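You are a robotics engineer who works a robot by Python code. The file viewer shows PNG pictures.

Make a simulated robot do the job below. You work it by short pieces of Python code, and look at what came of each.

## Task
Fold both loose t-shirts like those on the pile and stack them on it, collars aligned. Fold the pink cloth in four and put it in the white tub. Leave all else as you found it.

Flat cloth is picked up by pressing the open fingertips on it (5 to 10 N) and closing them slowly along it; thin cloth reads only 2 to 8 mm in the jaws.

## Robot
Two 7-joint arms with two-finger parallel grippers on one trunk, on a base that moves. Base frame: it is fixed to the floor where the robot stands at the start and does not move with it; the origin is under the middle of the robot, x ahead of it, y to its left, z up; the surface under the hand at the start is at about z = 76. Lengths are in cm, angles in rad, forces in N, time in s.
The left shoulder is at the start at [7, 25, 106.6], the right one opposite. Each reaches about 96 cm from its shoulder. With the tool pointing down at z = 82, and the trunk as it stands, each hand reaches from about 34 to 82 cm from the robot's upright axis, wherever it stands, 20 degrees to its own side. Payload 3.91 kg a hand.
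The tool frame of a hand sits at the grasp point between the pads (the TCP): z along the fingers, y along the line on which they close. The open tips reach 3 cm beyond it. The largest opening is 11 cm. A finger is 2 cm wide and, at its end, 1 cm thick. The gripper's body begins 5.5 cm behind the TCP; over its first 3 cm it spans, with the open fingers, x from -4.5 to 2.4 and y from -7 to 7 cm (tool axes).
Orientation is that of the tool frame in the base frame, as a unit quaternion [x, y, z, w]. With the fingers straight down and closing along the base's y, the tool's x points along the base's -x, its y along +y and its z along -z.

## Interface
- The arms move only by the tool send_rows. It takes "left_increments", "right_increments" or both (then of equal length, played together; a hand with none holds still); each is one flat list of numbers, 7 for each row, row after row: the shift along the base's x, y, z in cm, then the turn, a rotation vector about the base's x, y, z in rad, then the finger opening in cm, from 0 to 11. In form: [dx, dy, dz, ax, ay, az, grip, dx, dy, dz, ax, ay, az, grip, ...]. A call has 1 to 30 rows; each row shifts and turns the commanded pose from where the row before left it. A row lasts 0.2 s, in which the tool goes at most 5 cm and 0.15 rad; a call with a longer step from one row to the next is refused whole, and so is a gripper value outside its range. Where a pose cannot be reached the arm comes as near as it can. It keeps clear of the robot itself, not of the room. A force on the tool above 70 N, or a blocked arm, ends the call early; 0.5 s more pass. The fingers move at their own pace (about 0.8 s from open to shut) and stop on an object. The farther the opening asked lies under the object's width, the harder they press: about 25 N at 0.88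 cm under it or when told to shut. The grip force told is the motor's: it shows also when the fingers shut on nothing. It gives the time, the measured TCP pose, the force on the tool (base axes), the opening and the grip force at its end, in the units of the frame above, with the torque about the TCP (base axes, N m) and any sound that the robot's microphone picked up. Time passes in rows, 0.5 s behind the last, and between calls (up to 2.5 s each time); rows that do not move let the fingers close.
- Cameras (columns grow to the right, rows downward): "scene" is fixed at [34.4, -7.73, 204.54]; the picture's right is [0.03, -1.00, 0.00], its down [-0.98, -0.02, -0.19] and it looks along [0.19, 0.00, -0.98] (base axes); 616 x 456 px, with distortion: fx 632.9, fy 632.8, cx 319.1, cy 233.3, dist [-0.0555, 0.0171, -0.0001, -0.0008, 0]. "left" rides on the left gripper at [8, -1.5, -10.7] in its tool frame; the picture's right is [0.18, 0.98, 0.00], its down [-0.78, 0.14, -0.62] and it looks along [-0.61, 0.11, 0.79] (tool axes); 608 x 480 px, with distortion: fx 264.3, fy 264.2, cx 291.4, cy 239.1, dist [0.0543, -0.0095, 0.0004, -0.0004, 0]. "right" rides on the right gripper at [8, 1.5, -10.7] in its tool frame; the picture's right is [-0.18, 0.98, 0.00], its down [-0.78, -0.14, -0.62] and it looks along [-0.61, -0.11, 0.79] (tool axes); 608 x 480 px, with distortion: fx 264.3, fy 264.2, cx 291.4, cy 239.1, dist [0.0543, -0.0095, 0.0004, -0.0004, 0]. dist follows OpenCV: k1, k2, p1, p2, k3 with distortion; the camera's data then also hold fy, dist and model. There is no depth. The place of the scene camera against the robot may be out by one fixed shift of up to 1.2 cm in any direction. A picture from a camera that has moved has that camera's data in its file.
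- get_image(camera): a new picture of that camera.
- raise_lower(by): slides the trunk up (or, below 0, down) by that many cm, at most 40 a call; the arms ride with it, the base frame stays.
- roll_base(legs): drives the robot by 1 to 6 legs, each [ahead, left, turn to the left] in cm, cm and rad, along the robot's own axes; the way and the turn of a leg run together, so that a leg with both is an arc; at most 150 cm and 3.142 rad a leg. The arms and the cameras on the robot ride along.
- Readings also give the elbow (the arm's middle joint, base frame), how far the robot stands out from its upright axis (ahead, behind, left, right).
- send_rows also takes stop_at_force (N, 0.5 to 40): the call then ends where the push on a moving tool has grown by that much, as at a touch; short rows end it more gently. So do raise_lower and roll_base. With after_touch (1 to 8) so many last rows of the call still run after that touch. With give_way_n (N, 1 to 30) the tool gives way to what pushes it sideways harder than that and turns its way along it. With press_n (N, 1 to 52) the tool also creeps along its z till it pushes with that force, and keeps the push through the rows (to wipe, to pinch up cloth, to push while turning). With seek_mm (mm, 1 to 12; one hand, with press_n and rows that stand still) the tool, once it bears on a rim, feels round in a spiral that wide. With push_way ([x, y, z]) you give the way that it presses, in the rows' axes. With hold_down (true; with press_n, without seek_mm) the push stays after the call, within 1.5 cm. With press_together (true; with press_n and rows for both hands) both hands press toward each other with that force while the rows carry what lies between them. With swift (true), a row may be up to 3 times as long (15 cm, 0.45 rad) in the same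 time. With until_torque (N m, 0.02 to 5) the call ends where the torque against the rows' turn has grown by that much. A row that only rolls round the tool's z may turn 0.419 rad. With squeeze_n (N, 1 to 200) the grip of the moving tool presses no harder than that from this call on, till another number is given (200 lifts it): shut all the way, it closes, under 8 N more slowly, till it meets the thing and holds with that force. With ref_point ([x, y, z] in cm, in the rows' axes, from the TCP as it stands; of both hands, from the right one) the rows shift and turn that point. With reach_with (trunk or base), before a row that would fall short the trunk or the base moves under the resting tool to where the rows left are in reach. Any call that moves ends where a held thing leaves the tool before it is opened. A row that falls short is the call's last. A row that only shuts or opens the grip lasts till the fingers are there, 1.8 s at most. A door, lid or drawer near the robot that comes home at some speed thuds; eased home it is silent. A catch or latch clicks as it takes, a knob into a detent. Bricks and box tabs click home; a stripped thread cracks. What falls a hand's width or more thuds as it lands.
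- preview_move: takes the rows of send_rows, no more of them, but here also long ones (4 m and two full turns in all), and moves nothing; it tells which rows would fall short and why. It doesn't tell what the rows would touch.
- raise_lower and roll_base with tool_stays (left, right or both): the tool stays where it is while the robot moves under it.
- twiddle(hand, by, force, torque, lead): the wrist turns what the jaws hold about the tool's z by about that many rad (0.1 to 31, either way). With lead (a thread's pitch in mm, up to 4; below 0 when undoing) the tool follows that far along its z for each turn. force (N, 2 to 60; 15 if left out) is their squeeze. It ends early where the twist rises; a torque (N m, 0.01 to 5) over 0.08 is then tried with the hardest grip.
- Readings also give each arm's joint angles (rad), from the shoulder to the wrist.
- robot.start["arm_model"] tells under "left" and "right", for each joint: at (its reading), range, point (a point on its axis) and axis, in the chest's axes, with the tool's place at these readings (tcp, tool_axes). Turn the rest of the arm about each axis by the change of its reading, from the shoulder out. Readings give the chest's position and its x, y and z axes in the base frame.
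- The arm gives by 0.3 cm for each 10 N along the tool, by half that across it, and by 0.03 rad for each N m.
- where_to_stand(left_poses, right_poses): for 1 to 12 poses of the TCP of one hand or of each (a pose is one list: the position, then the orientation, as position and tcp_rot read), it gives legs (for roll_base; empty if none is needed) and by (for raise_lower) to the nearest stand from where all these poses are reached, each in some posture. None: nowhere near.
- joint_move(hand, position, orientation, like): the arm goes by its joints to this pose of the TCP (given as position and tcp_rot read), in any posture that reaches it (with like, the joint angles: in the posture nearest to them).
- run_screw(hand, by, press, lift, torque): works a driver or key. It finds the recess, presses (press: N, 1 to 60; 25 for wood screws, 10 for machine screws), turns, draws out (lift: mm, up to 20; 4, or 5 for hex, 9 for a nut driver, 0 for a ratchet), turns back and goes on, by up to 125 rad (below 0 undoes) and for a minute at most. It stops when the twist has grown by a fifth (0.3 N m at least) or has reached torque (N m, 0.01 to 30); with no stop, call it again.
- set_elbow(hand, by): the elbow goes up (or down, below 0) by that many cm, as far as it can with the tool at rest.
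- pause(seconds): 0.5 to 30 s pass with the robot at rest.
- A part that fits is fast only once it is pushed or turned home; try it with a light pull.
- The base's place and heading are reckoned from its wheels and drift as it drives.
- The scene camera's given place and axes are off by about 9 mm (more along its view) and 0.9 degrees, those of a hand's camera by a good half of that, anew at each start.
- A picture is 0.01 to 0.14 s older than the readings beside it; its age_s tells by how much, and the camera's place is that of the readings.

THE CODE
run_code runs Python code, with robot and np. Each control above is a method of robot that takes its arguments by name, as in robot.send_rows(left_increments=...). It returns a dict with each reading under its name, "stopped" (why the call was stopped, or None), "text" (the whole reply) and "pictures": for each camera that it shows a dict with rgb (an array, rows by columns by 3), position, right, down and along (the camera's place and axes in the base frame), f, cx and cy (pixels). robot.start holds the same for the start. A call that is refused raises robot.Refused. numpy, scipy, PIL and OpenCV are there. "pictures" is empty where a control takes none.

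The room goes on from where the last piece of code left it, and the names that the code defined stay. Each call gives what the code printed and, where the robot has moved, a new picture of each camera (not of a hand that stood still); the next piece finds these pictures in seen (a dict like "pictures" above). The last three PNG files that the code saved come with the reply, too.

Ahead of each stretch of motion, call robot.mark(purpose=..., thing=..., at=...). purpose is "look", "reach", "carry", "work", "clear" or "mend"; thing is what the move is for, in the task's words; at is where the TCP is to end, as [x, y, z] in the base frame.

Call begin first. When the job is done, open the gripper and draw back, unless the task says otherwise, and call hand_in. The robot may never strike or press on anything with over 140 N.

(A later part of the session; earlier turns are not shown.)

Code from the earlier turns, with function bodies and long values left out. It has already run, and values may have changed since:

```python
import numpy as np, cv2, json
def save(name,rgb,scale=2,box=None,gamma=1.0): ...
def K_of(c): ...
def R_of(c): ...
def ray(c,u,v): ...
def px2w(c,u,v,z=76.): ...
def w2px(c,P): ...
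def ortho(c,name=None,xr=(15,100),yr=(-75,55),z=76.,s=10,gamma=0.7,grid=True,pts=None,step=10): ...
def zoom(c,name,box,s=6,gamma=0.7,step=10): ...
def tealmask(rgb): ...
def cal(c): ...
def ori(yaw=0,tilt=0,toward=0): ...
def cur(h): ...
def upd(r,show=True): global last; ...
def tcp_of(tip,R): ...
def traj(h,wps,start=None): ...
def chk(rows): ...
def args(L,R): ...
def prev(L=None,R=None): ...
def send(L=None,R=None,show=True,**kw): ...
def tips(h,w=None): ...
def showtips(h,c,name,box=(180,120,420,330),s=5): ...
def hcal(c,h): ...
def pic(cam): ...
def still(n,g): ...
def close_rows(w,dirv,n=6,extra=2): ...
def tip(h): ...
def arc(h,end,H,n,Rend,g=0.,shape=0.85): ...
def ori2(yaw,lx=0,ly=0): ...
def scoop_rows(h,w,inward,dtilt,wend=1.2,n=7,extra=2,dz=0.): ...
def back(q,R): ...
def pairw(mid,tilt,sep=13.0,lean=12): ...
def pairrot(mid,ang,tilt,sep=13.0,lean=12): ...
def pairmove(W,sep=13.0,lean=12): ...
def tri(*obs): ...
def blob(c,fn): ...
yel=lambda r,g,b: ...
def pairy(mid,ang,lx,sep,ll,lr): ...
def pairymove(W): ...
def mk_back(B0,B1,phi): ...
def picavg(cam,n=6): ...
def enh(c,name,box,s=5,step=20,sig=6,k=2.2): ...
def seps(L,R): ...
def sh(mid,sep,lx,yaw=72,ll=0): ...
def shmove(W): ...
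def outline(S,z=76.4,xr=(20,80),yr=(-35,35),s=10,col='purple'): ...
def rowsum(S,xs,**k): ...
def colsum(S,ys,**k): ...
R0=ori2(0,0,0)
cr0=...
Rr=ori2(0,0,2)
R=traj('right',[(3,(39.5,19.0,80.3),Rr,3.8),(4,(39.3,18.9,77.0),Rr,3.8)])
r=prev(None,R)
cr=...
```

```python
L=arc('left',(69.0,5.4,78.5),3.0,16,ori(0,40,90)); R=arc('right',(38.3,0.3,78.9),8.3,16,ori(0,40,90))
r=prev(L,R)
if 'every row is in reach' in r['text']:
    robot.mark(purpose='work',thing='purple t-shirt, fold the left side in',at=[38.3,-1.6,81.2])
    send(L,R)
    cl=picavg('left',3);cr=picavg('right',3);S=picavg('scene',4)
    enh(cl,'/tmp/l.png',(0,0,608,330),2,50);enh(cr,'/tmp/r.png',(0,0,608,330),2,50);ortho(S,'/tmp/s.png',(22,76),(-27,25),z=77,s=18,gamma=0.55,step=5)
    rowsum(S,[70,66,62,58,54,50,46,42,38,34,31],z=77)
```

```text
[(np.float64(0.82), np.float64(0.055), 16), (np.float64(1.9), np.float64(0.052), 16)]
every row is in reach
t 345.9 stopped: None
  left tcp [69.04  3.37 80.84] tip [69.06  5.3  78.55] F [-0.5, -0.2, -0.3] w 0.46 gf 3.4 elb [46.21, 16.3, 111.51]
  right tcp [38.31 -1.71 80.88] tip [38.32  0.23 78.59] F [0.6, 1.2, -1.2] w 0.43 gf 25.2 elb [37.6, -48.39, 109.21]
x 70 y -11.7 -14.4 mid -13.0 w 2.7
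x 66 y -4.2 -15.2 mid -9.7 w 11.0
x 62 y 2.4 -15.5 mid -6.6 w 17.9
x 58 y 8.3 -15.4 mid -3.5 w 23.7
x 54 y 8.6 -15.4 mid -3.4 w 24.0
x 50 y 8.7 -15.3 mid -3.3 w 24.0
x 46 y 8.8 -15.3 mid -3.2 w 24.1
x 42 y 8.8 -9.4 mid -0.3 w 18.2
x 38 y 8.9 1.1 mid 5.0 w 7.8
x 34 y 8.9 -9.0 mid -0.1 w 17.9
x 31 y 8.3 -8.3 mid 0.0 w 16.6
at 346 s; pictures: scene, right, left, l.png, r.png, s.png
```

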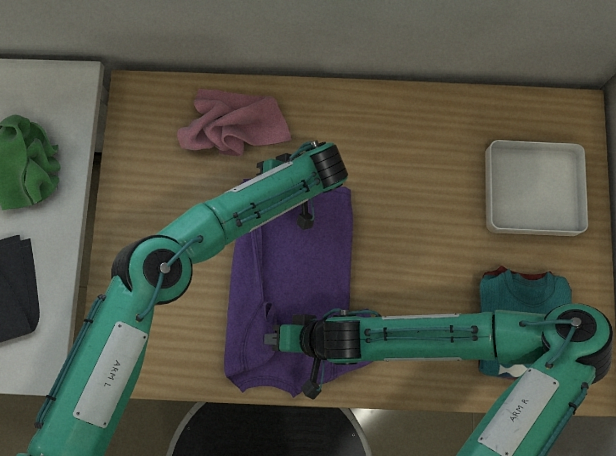

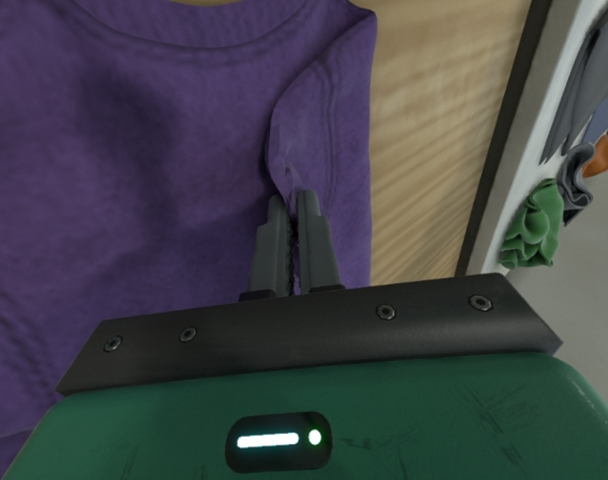

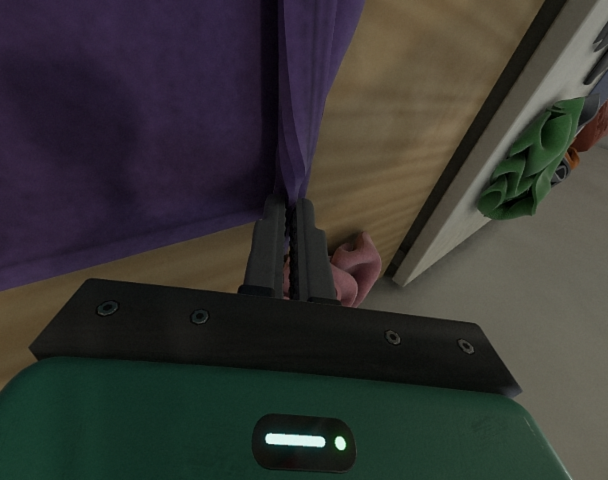

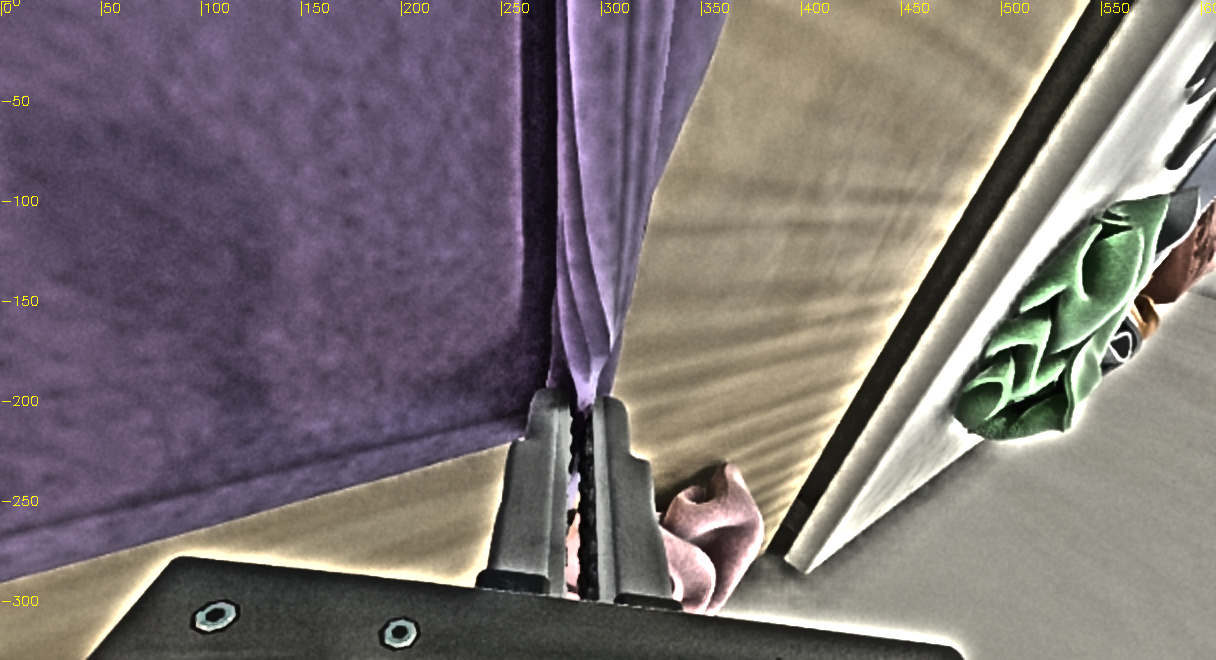

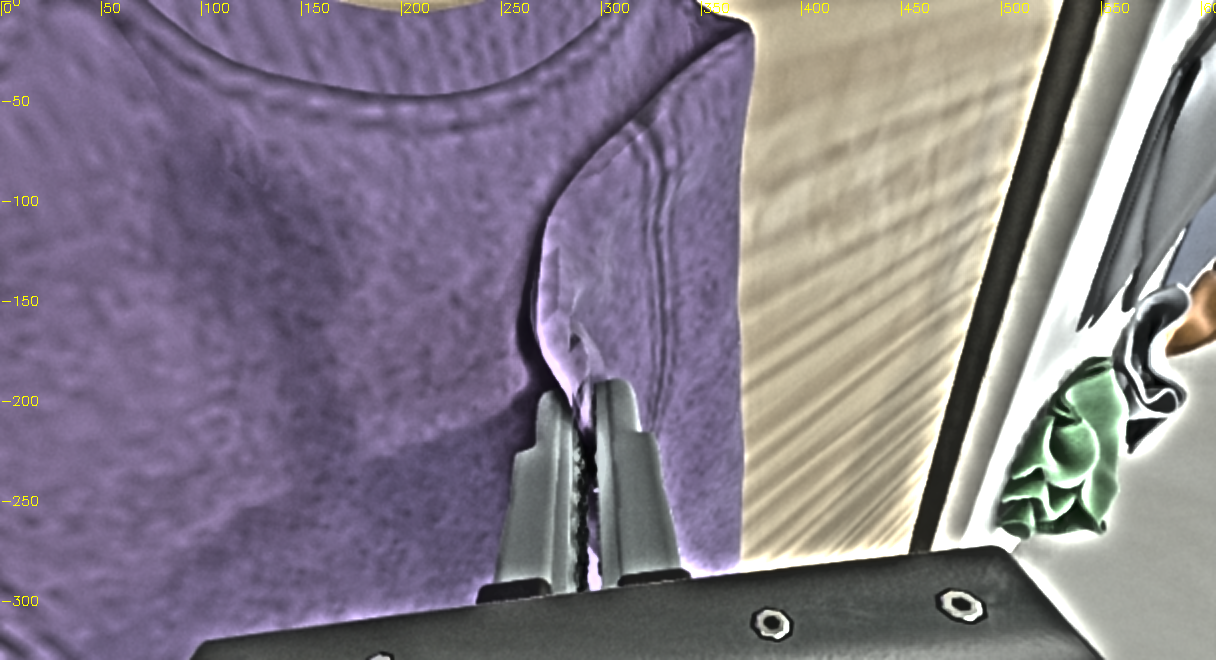

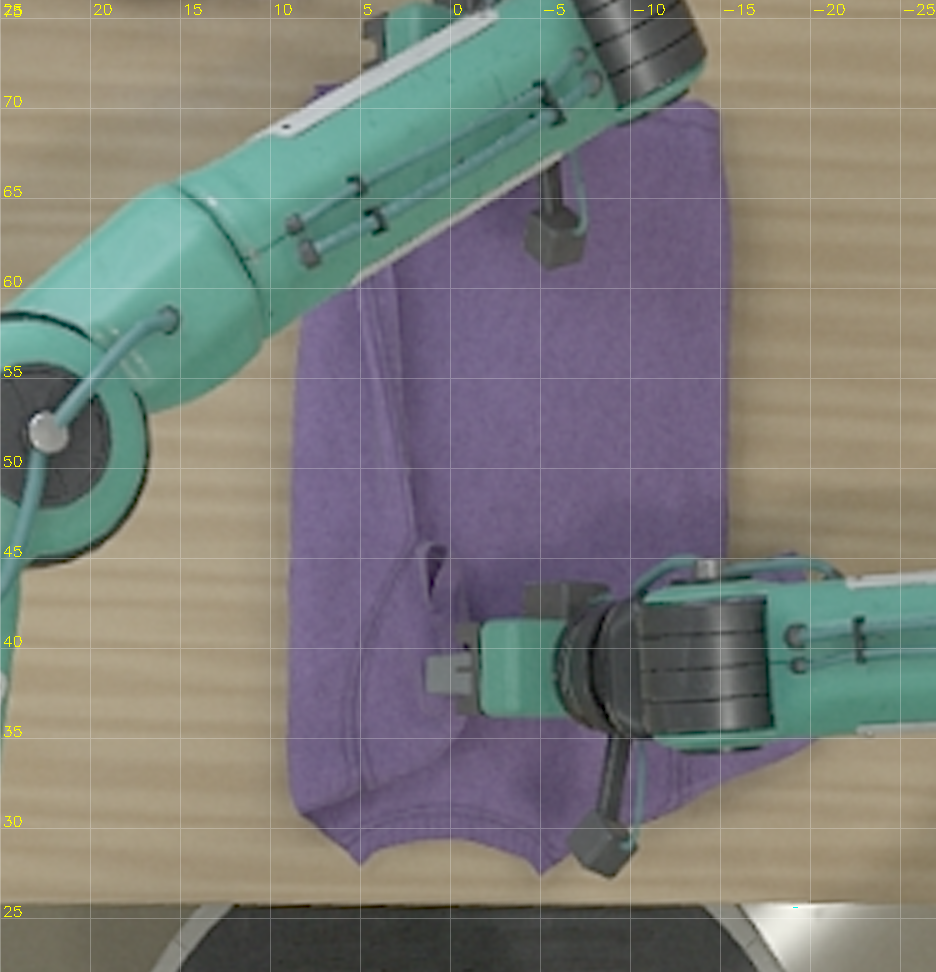

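```python
Rt=ori(0,40,90)
L=traj('left',[(3,(69,5.0,78.8),Rt,2.8),(4,(69,1.0,79.0),Rt,2.8),(4,(68,1.0,85),ori(0,22,90),3.2),(7,(57,7,91),ori(0,0,90),3.8),(7,(44,2,91),ori2(0,0,-8),3.8)])
R=traj('right',[(3,(38.3,0,79.0),Rt,2.8),(4,(37.8,-4.5,79.0),Rt,2.8),(4,(38.5,-9,85),ori(0,25,90),3.2),(7,(53,-20,89),ori(0,10,90),3.8),(7,(66.5,-15,85),ori2(0,0,0),3.8)])
print(seps(L,R)); r=prev(L,R)
if 'every row is in reach' in r['text']:
    robot.mark(purpose='clear',thing='purple t-shirt, left flap',at=[38.5,-10,88])
    send(L[:11],R[:11],show=False)
    robot.mark(purpose='reach',thing='purple t-shirt, right sleeve and hem corner',at=[66.5,-15,88])
    send(L[11:],R[11:])
    cl=picavg('left',3);cr=picavg('right',3);S=picavg('scene',4)
    enh(cl,'/tmp/l.png',(0,0,608,330),2,50);enh(cr,'/tmp/r.png',(0,0,608,330),2,50);ortho(S,'/tmp/s.png',(22,76),(-27,25),z=76.5,s=18,gamma=0.55,step=5)
```

```text
[31.1, 31.1, 31.1, 31.2, 31.3, 31.5, 31.7, 31.8, 31.6, 31.4, 31.1, 30.4, 29.2, 28.0, 27.3, 27.3, 27.5, 27.4, 26.9, 26.7, 26.7, 26.8, 27.2, 27.8, 28.8]
[(np.float64(2.54), np.float64(0.079), 25), (np.float64(3.24), np.float64(0.065), 25)]
every row is in reach
t 353.2 stopped: None
  left tcp [44.05  2.39 93.95] tip [44.03  1.98 90.98] F [-0.1, -0.4, -0.4] w 3.74 gf 0.0 elb [45.79, 41.79, 117.6]
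  right tcp [ 66.48 -14.93  87.94] tip [ 66.48 -14.94  84.94] F [0.4, 0.8, -0.4] w 3.72 gf 0.0 elb [44.1, -40.41, 122.72]
at 353 s; pictures: scene, right, left, l.png, r.png, s.png
```

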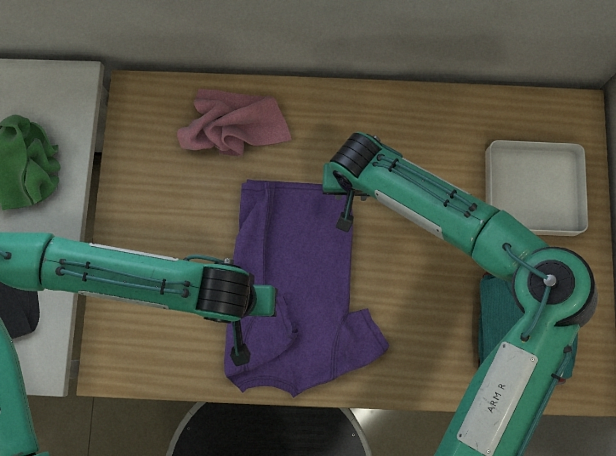

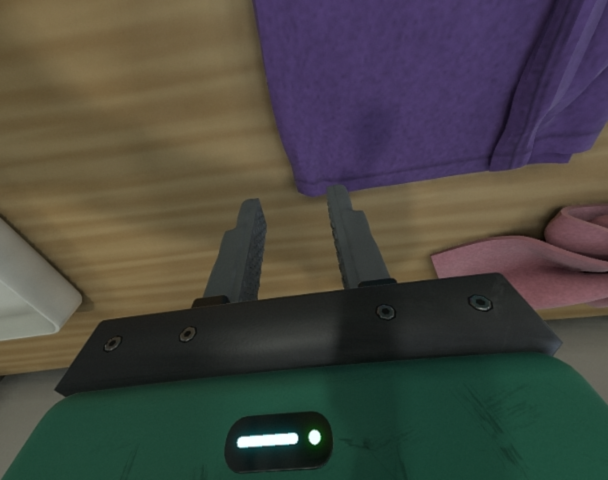

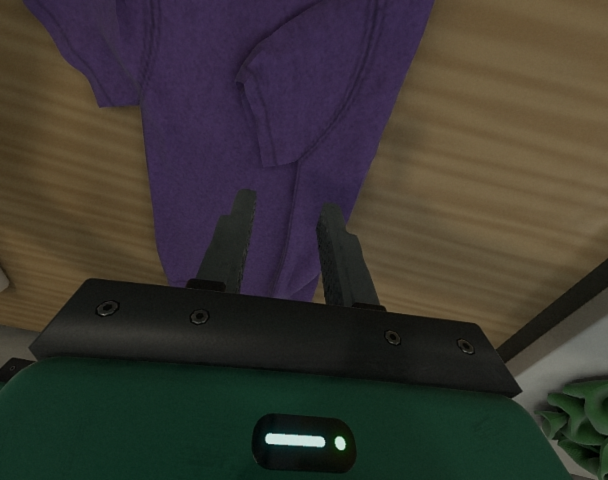

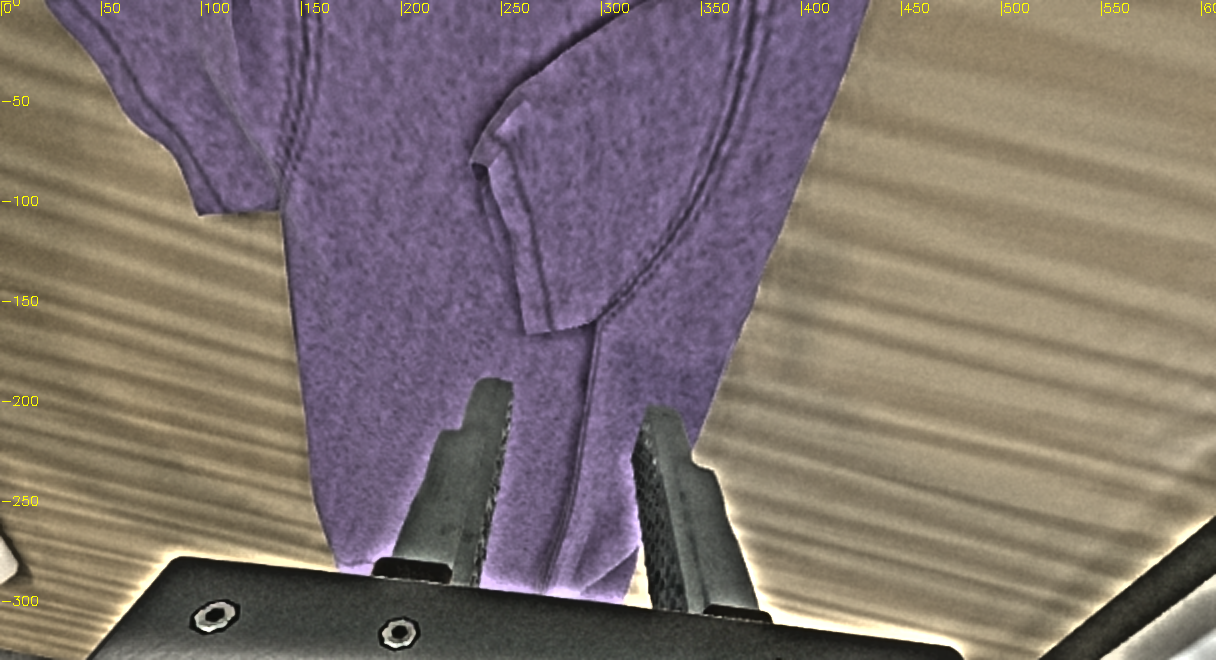

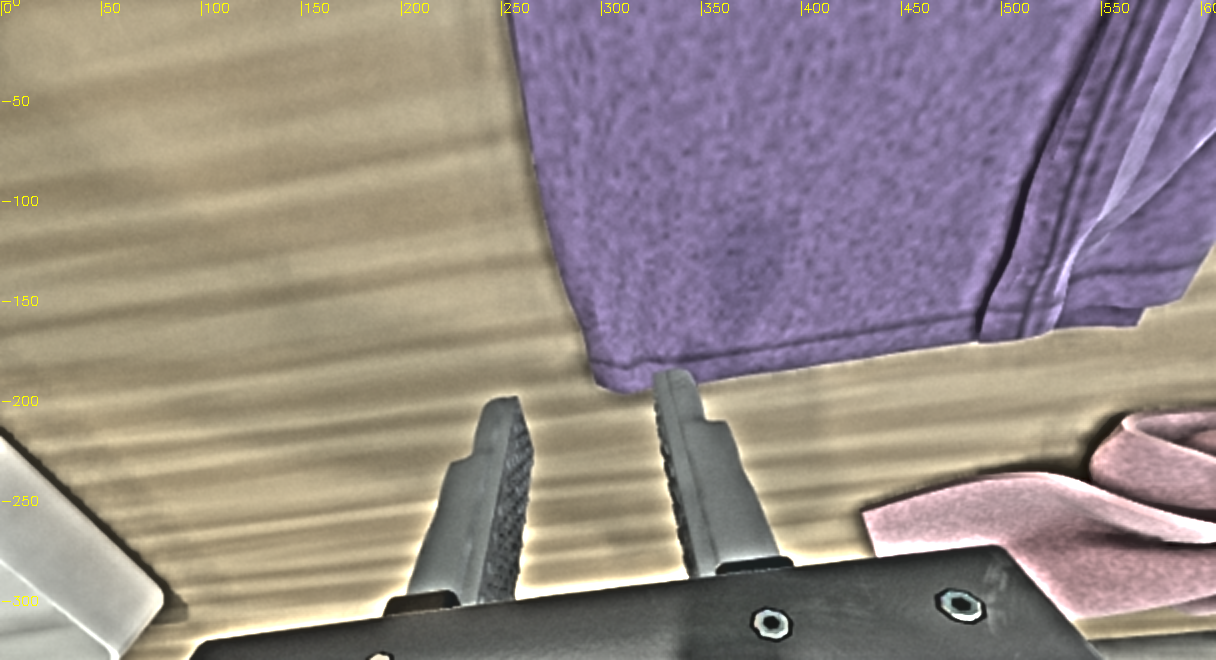

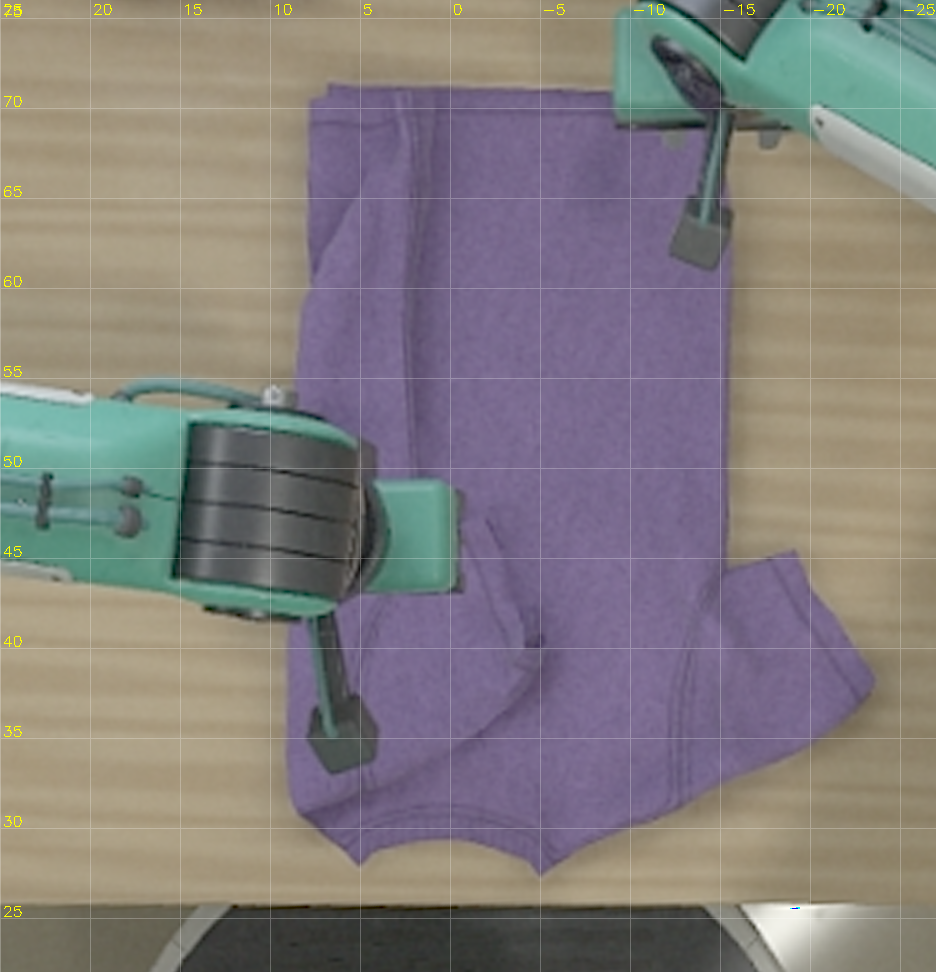

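```python
print([px2w(cr,u,v,76.6).round(1)[:2].tolist() for u,v in [(298,192),(292,170),(280,135),(268,90),(310,196)]])
rowsum(S,[41,40,39,38,37],z=76.5)
for ly in (-2,-8):
    L=traj('left',[(8,(39.5,-19.5,84),ori2(0,0,-8),4.0),(3,(39.0,-21.7,79.5),ori2(0,0,ly),4.0),(3,(39.0,-21.7,76.9),ori2(0,0,ly),4.0)])
    R=traj('right',[(8,(67.8,-13.8,81),R0,3.8),(3,(68.0,-13.6,78.8),R0,3.8),(3,(68.0,-13.6,76.9),R0,3.8)])
    r=prev(L,R)
```

```text
[[69.9, -15.2], [67.7, -15.3], [64.7, -15.7], [61.5, -15.9], [70.5, -14.1]]
x 41 y 8.9 -21.8 mid -6.4 w 30.7
x 40 y 9.0 -22.5 mid -6.8 w 31.5
x 39 y 9.0 -23.2 mid -7.1 w 32.2
x 38 y 9.0 -23.5 mid -7.2 w 32.5
x 37 y 9.0 -22.8 mid -6.9 w 31.8
[(np.float64(4.06), np.float64(0.035), 14), (np.float64(0.78), np.float64(0.0), 14)]
every row is in reach
[(np.float64(4.06), np.float64(0.001), 14), (np.float64(0.78), np.float64(0.0), 14)]
every row is in reach
at 353 s; pictures: scene
```

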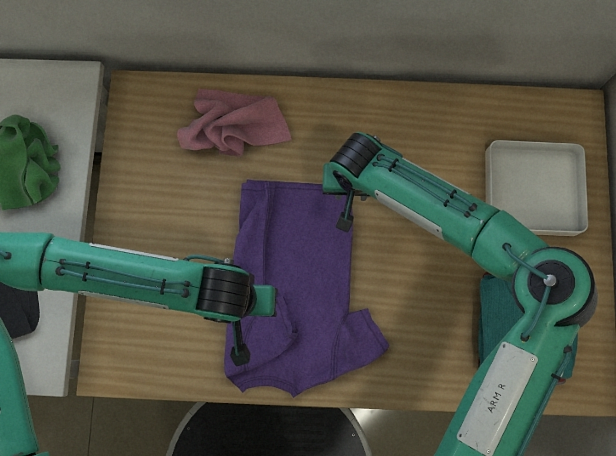

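```python
L=traj('left',[(9,(39.5,-19.5,84),ori2(0,0,-6),4.0),(3,(38.8,-21.8,79.5),ori2(0,0,-1),4.0),(3,(38.8,-21.8,76.9),ori2(0,0,-1),4.0)])
R=traj('right',[(9,(67.8,-14.0,81),R0,3.8),(3,(68.0,-13.85,78.8),R0,3.8),(3,(68.0,-13.85,76.9),R0,3.8)])
r=prev(L,R)
if 'every row is in reach' in r['text']:
    robot.mark(purpose='reach',thing='purple t-shirt, pinch right sleeve and hem corner',at=[38.8,-20,79.2])
    send(L,R)
    cl=picavg('left',2);cr=picavg('right',2)
    enh(cl,'/tmp/l0.png',(130,60,450,320),2,20)
    send(np.vstack([still(5,4.0),close_rows(4.0,(0,1,0),extra=3)]),np.vstack([still(5,3.8),close_rows(3.8,(0,1,0),extra=3)]),press_n=7)
    cl=picavg('left',3);cr=picavg('right',3)
    enh(cl,'/tmp/l.png',(130,60,450,320),2,20);enh(cr,'/tmp/r.png',(130,60,450,320),2,20)
```

```text
[(np.float64(3.57), np.float64(0.029), 15), (np.float64(0.79), np.float64(0.0), 15)]
every row is in reach
t 356.8 stopped: None
  left tcp [ 38.69 -21.74  79.94] tip [ 38.7  -21.79  76.94] F [-0.3, 0.2, -0.2] w 4.06 gf 0.1 elb [44.78, 13.82, 108.98]
  right tcp [ 67.96 -13.92  79.89] tip [ 67.96 -13.93  76.89] F [0.2, 0.8, -0.5] w 3.72 gf 0.0 elb [45.59, -37.39, 117.52]
t 359.9 stopped: None
  left tcp [ 38.65 -20.12  79.08] tip [ 38.66 -20.17  76.08] F [-0.4, -1.9, 7.2] w 0.36 gf 4.2 elb [45.2, 15.31, 108.4]
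  right tcp [ 68.05 -12.36  79.21] tip [ 68.05 -12.37  76.21] F [1.0, -0.5, 6.5] w 0.5 gf 3.1 elb [46.1, -36.11, 116.7]
at 360 s; pictures: scene, right, left, l0.png, l.png, r.png
```

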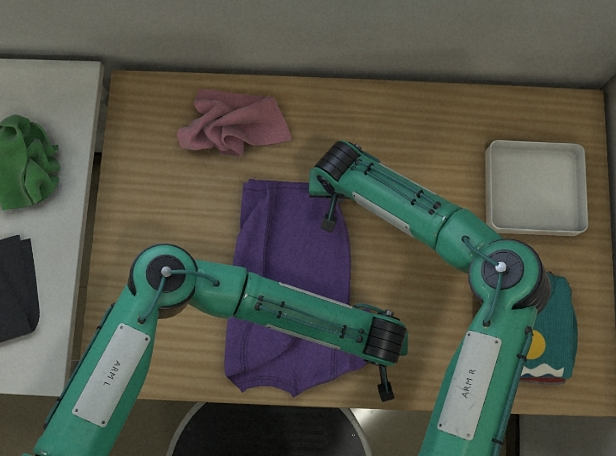

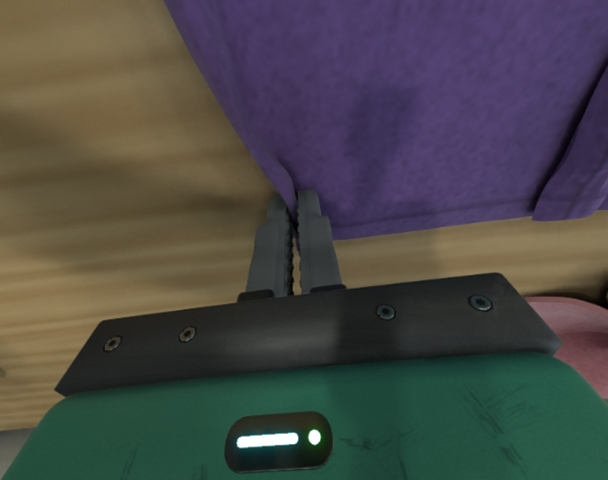

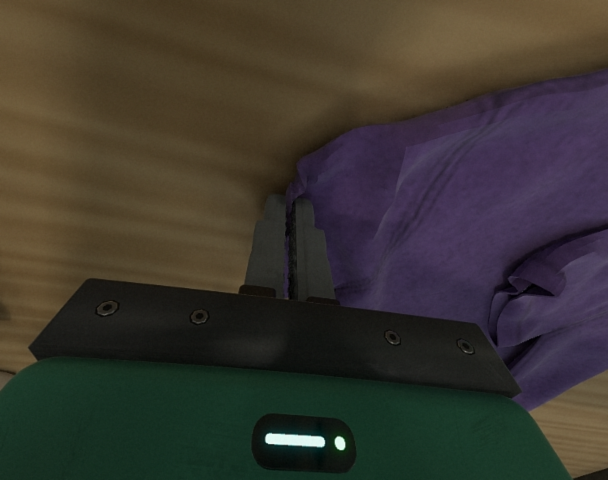

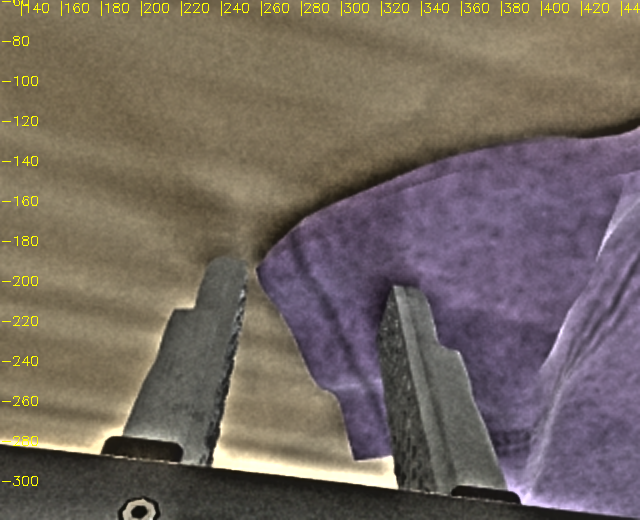

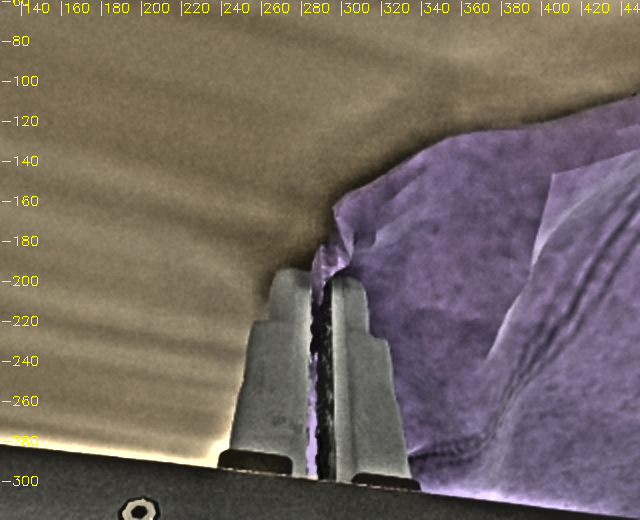

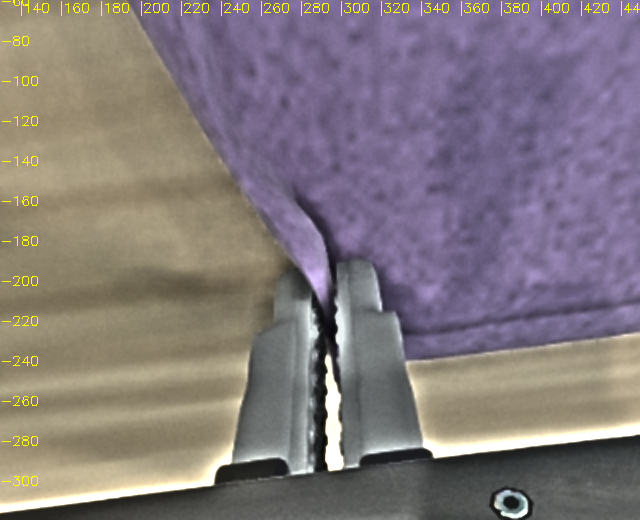

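```python
L=arc('left',(38.7,2.5,79.6),10.5,16,ori(0,40,-90)); R=arc('right',(68.2,-5.9,78.4),3.0,16,ori(0,40,-90))
r=prev(L,R)
if 'every row is in reach' in r['text']:
    robot.mark(purpose='work',thing='purple t-shirt, fold the right side in',at=[38.7,4.4,81.9])
    send(L,R)
    cl=picavg('left',3);cr=picavg('right',3);S=picavg('scene',4)
    enh(cl,'/tmp/l.png',(0,0,608,330),2,50);enh(cr,'/tmp/r.png',(0,0,608,330),2,50);ortho(S,'/tmp/s.png',(22,76),(-27,25),z=77,s=18,gamma=0.55,step=5)
    rowsum(S,[70,66,62,58,54,50,46,42,38,34,31],z=77)
```

```text
[(np.float64(2.48), np.float64(0.053), 16), (np.float64(0.83), np.float64(0.054), 16)]
every row is in reach
t 364.1 stopped: None
  left tcp [38.76  4.58 81.67] tip [38.77  2.66 79.37] F [-0.1, -0.1, -0.1] w 0.36 gf 3.6 elb [37.11, 52.4, 106.21]
  right tcp [68.14 -3.96 80.39] tip [68.13 -5.88 78.08] F [0.6, 0.9, -0.8] w 0.36 gf 25.4 elb [47.79, -17.1, 113.61]
x 62 y 5.3 -0.1 mid 2.6 w 5.4
x 58 y 8.0 -6.3 mid 0.9 w 14.3
x 54 y 8.4 -8.8 mid -0.2 w 17.2
x 50 y 8.7 -8.7 mid -0.0 w 17.4
x 46 y 8.8 -8.5 mid 0.2 w 17.3
x 42 y 8.3 -8.4 mid -0.0 w 16.7
x 38 y 2.0 -8.4 mid -3.2 w 10.4
x 34 y 8.8 -8.2 mid 0.3 w 17.0
x 31 y 8.2 -8.3 mid -0.0 w 16.5
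at 364 s; pictures: scene, right, left, l.png, r.png, s.png
```

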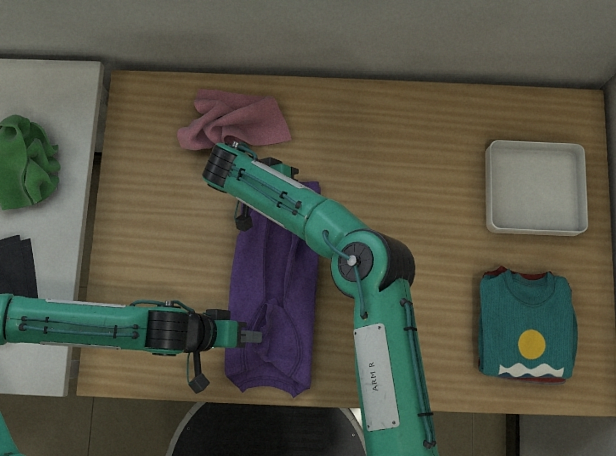

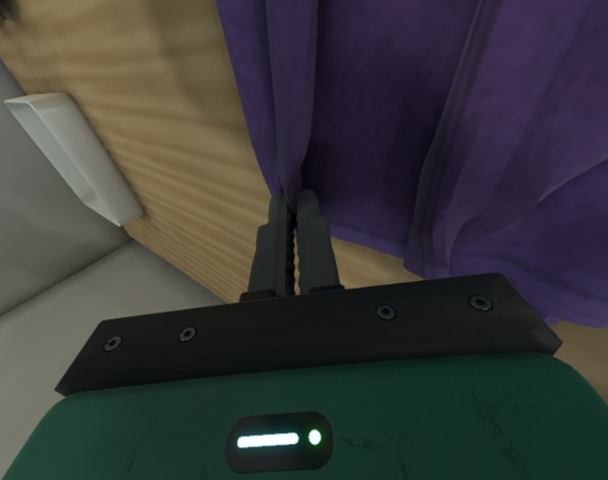

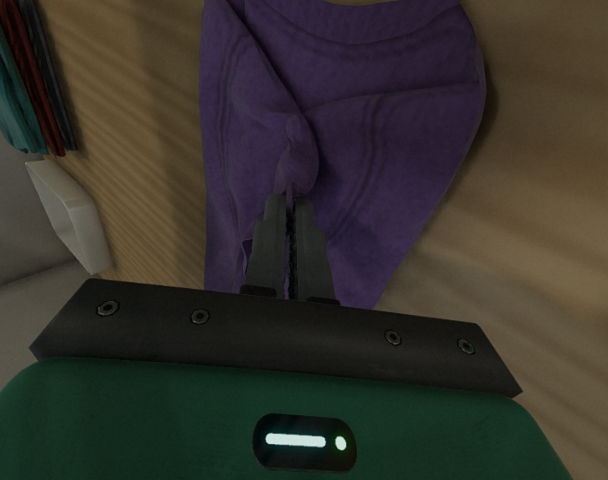

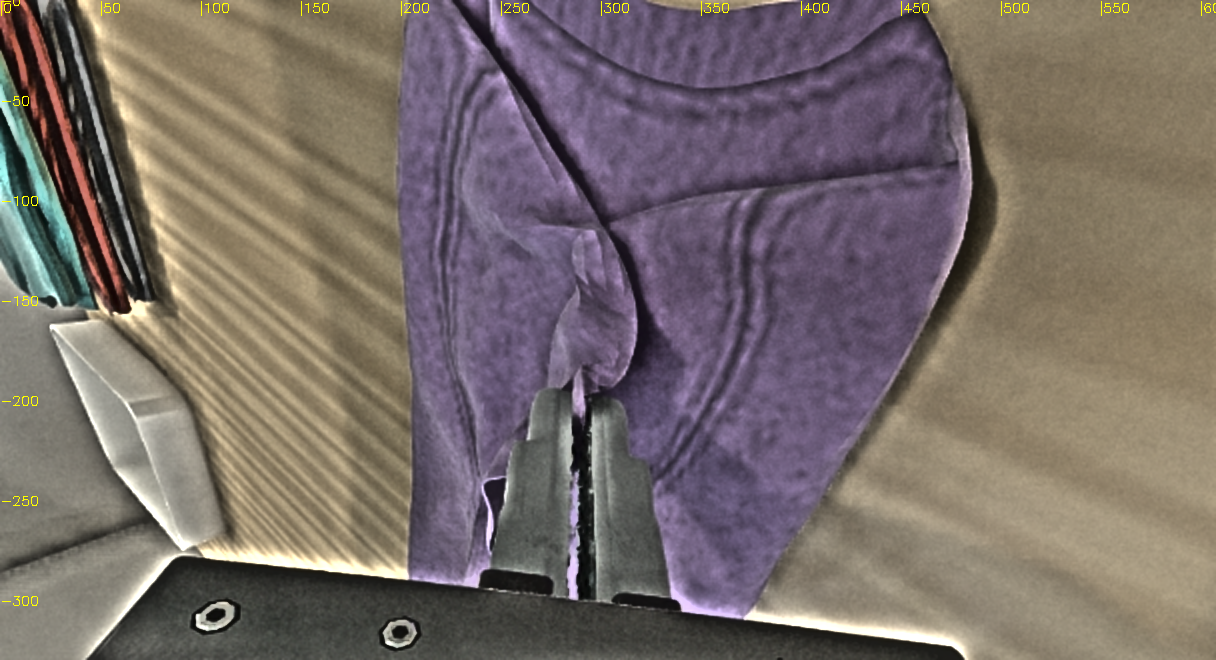

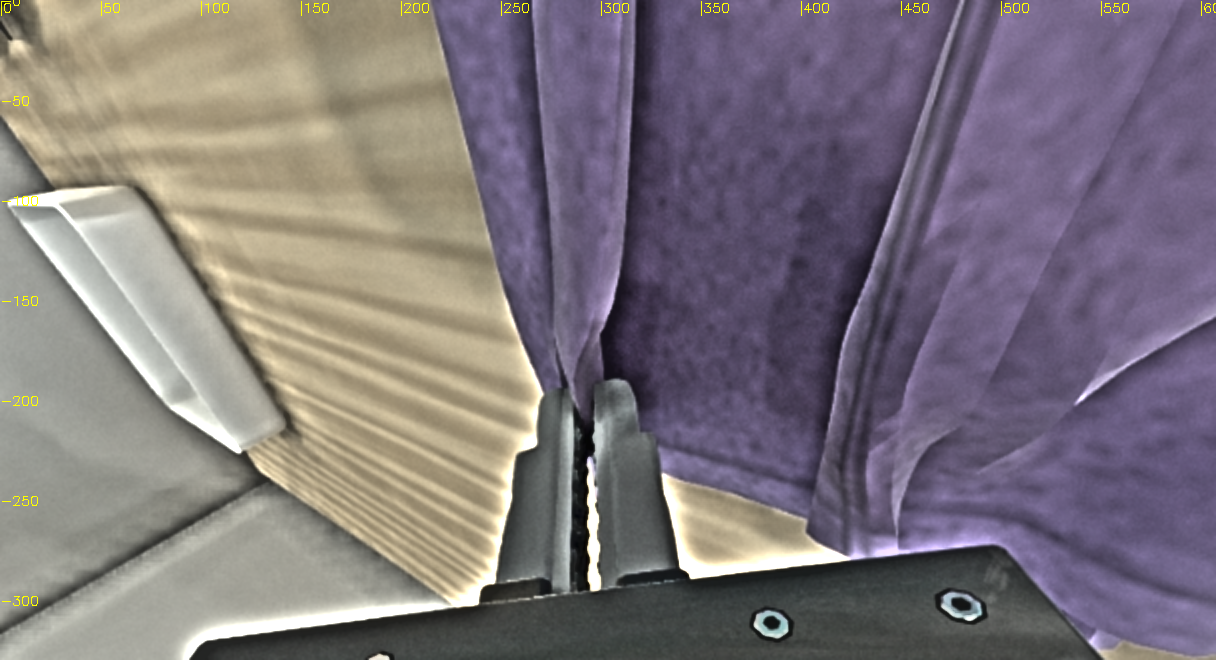

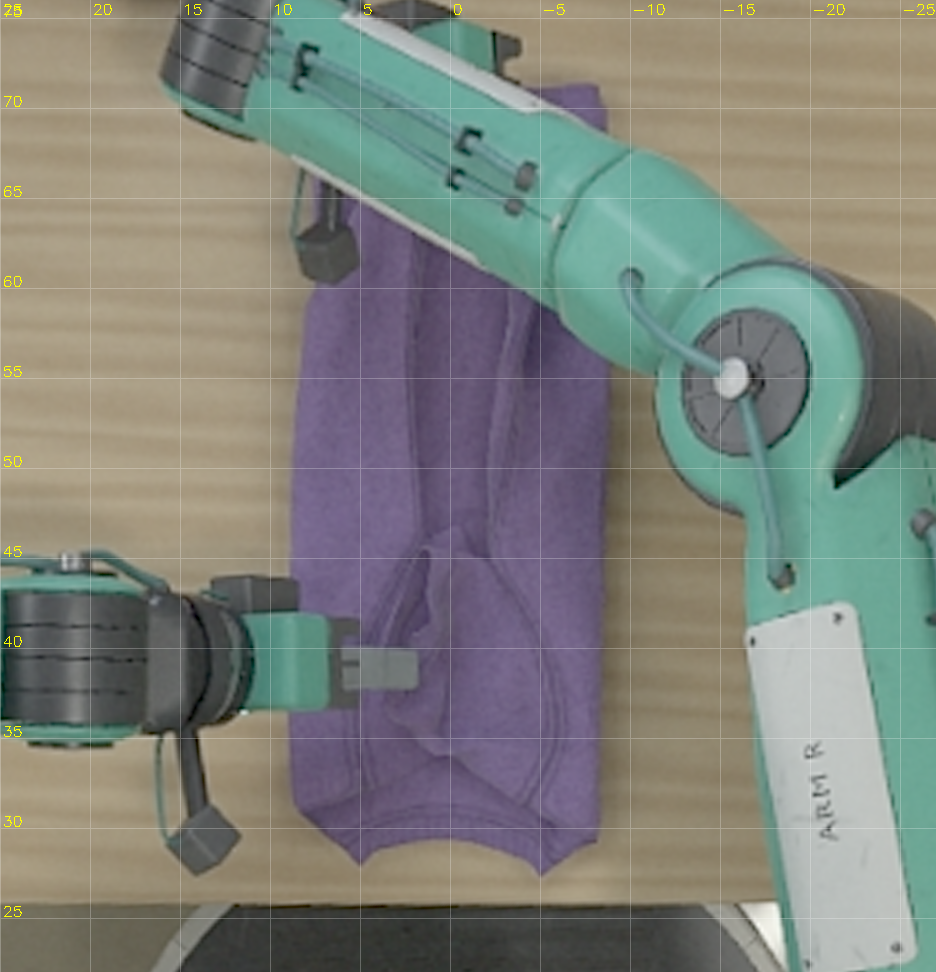

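```python
Rt=ori(0,40,-90)
L=traj('left',[(3,(38.7,3.0,79.6),Rt,2.8),(4,(38.4,7.3,79.5),Rt,2.8),(4,(38,11,85),ori2(-15,0,-30),3.2),(13,(33.5,9,86),ori2(-90,2,-12),4.6)])
R=traj('right',[(3,(68.1,-5.5,78.7),Rt,2.8),(4,(68.1,-1.5,79.0),Rt,2.8),(4,(66.5,-2,85),ori2(6,0,-22),3.2),(13,(33.5,-9,86),ori2(90,2,12),4.6)])
print(seps(L,R)); r=prev(L,R)
if 'every row is in reach' in r['text']:
    robot.mark(purpose='clear',thing='purple t-shirt, right flap',at=[38,12.5,87.6])
    send(L[:11],R[:11],show=False)
    robot.mark(purpose='reach',thing='purple t-shirt, shoulders',at=[33.4,9.6,89])
    send(L[11:],R[11:])
    cl=picavg('left',3);cr=picavg('right',3);S=picavg('scene',4)
    enh(cl,'/tmp/l.png',(0,0,608,330),2,50);enh(cr,'/tmp/r.png',(0,0,608,330),2,50);ortho(S,'/tmp/s.png',(22,76),(-27,25),z=77,s=18,gamma=0.55,step=5)
    rowsum(S,[70,66,62,58,54,50,46,42,38,34,31],z=77); colsum(S,[7,5,0,-5,-7],z=77)
```

```text
[30.6, 30.6, 30.6, 30.6, 30.6, 30.7, 31.0, 31.3, 31.5, 31.5, 31.3, 30.8, 30.1, 29.2, 28.1, 26.8, 25.4, 23.9, 22.3, 20.8, 19.5, 18.5, 17.9, 18.0]
[(np.float64(2.21), np.float64(0.104), 24), (np.float64(4.09), np.float64(0.12), 24)]
every row is in reach
t 371.8 stopped: None
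  left tcp [33.34  9.55 88.9 ] tip [33.44  8.93 85.97] F [0.0, -0.3, -0.5] w 4.56 gf 0.1 elb [43.8, 46.1, 121.0]
  right tcp [33.34 -9.55 88.88] tip [33.45 -8.93 85.95] F [0.3, 1.0, -0.6] w 4.66 gf 0.0 elb [39.91, -47.29, 120.71]
x 70 y 7.4 -8.5 mid -0.6 w 15.9
x 66 y 7.5 -8.8 mid -0.6 w 16.3
x 62 y 7.5 -8.9 mid -0.7 w 16.4
x 58 y 8.0 -8.9 mid -0.4 w 16.9
x 54 y 8.4 -8.9 mid -0.2 w 17.3
x 50 y 8.7 -8.7 mid -0.0 w 17.4
x 46 y 8.8 -8.6 mid 0.1 w 17.4
x 42 y 8.8 -8.4 mid 0.2 w 17.2
x 38 y 8.9 -8.6 mid 0.1 w 17.5
x 34 y 9.3 -6.7 mid 1.3 w 16.0
x 31 y 8.3 -8.1 mid 0.1 w 16.4
y 7 x 29.8 70.4
y 5 x 28.2 71.1
y 0 x 29.4 71.0
y -5 x 27.5 70.9
y -7 x 28.8 71.0
at 372 s; pictures: scene, right, left, l.png, r.png, s.png
```

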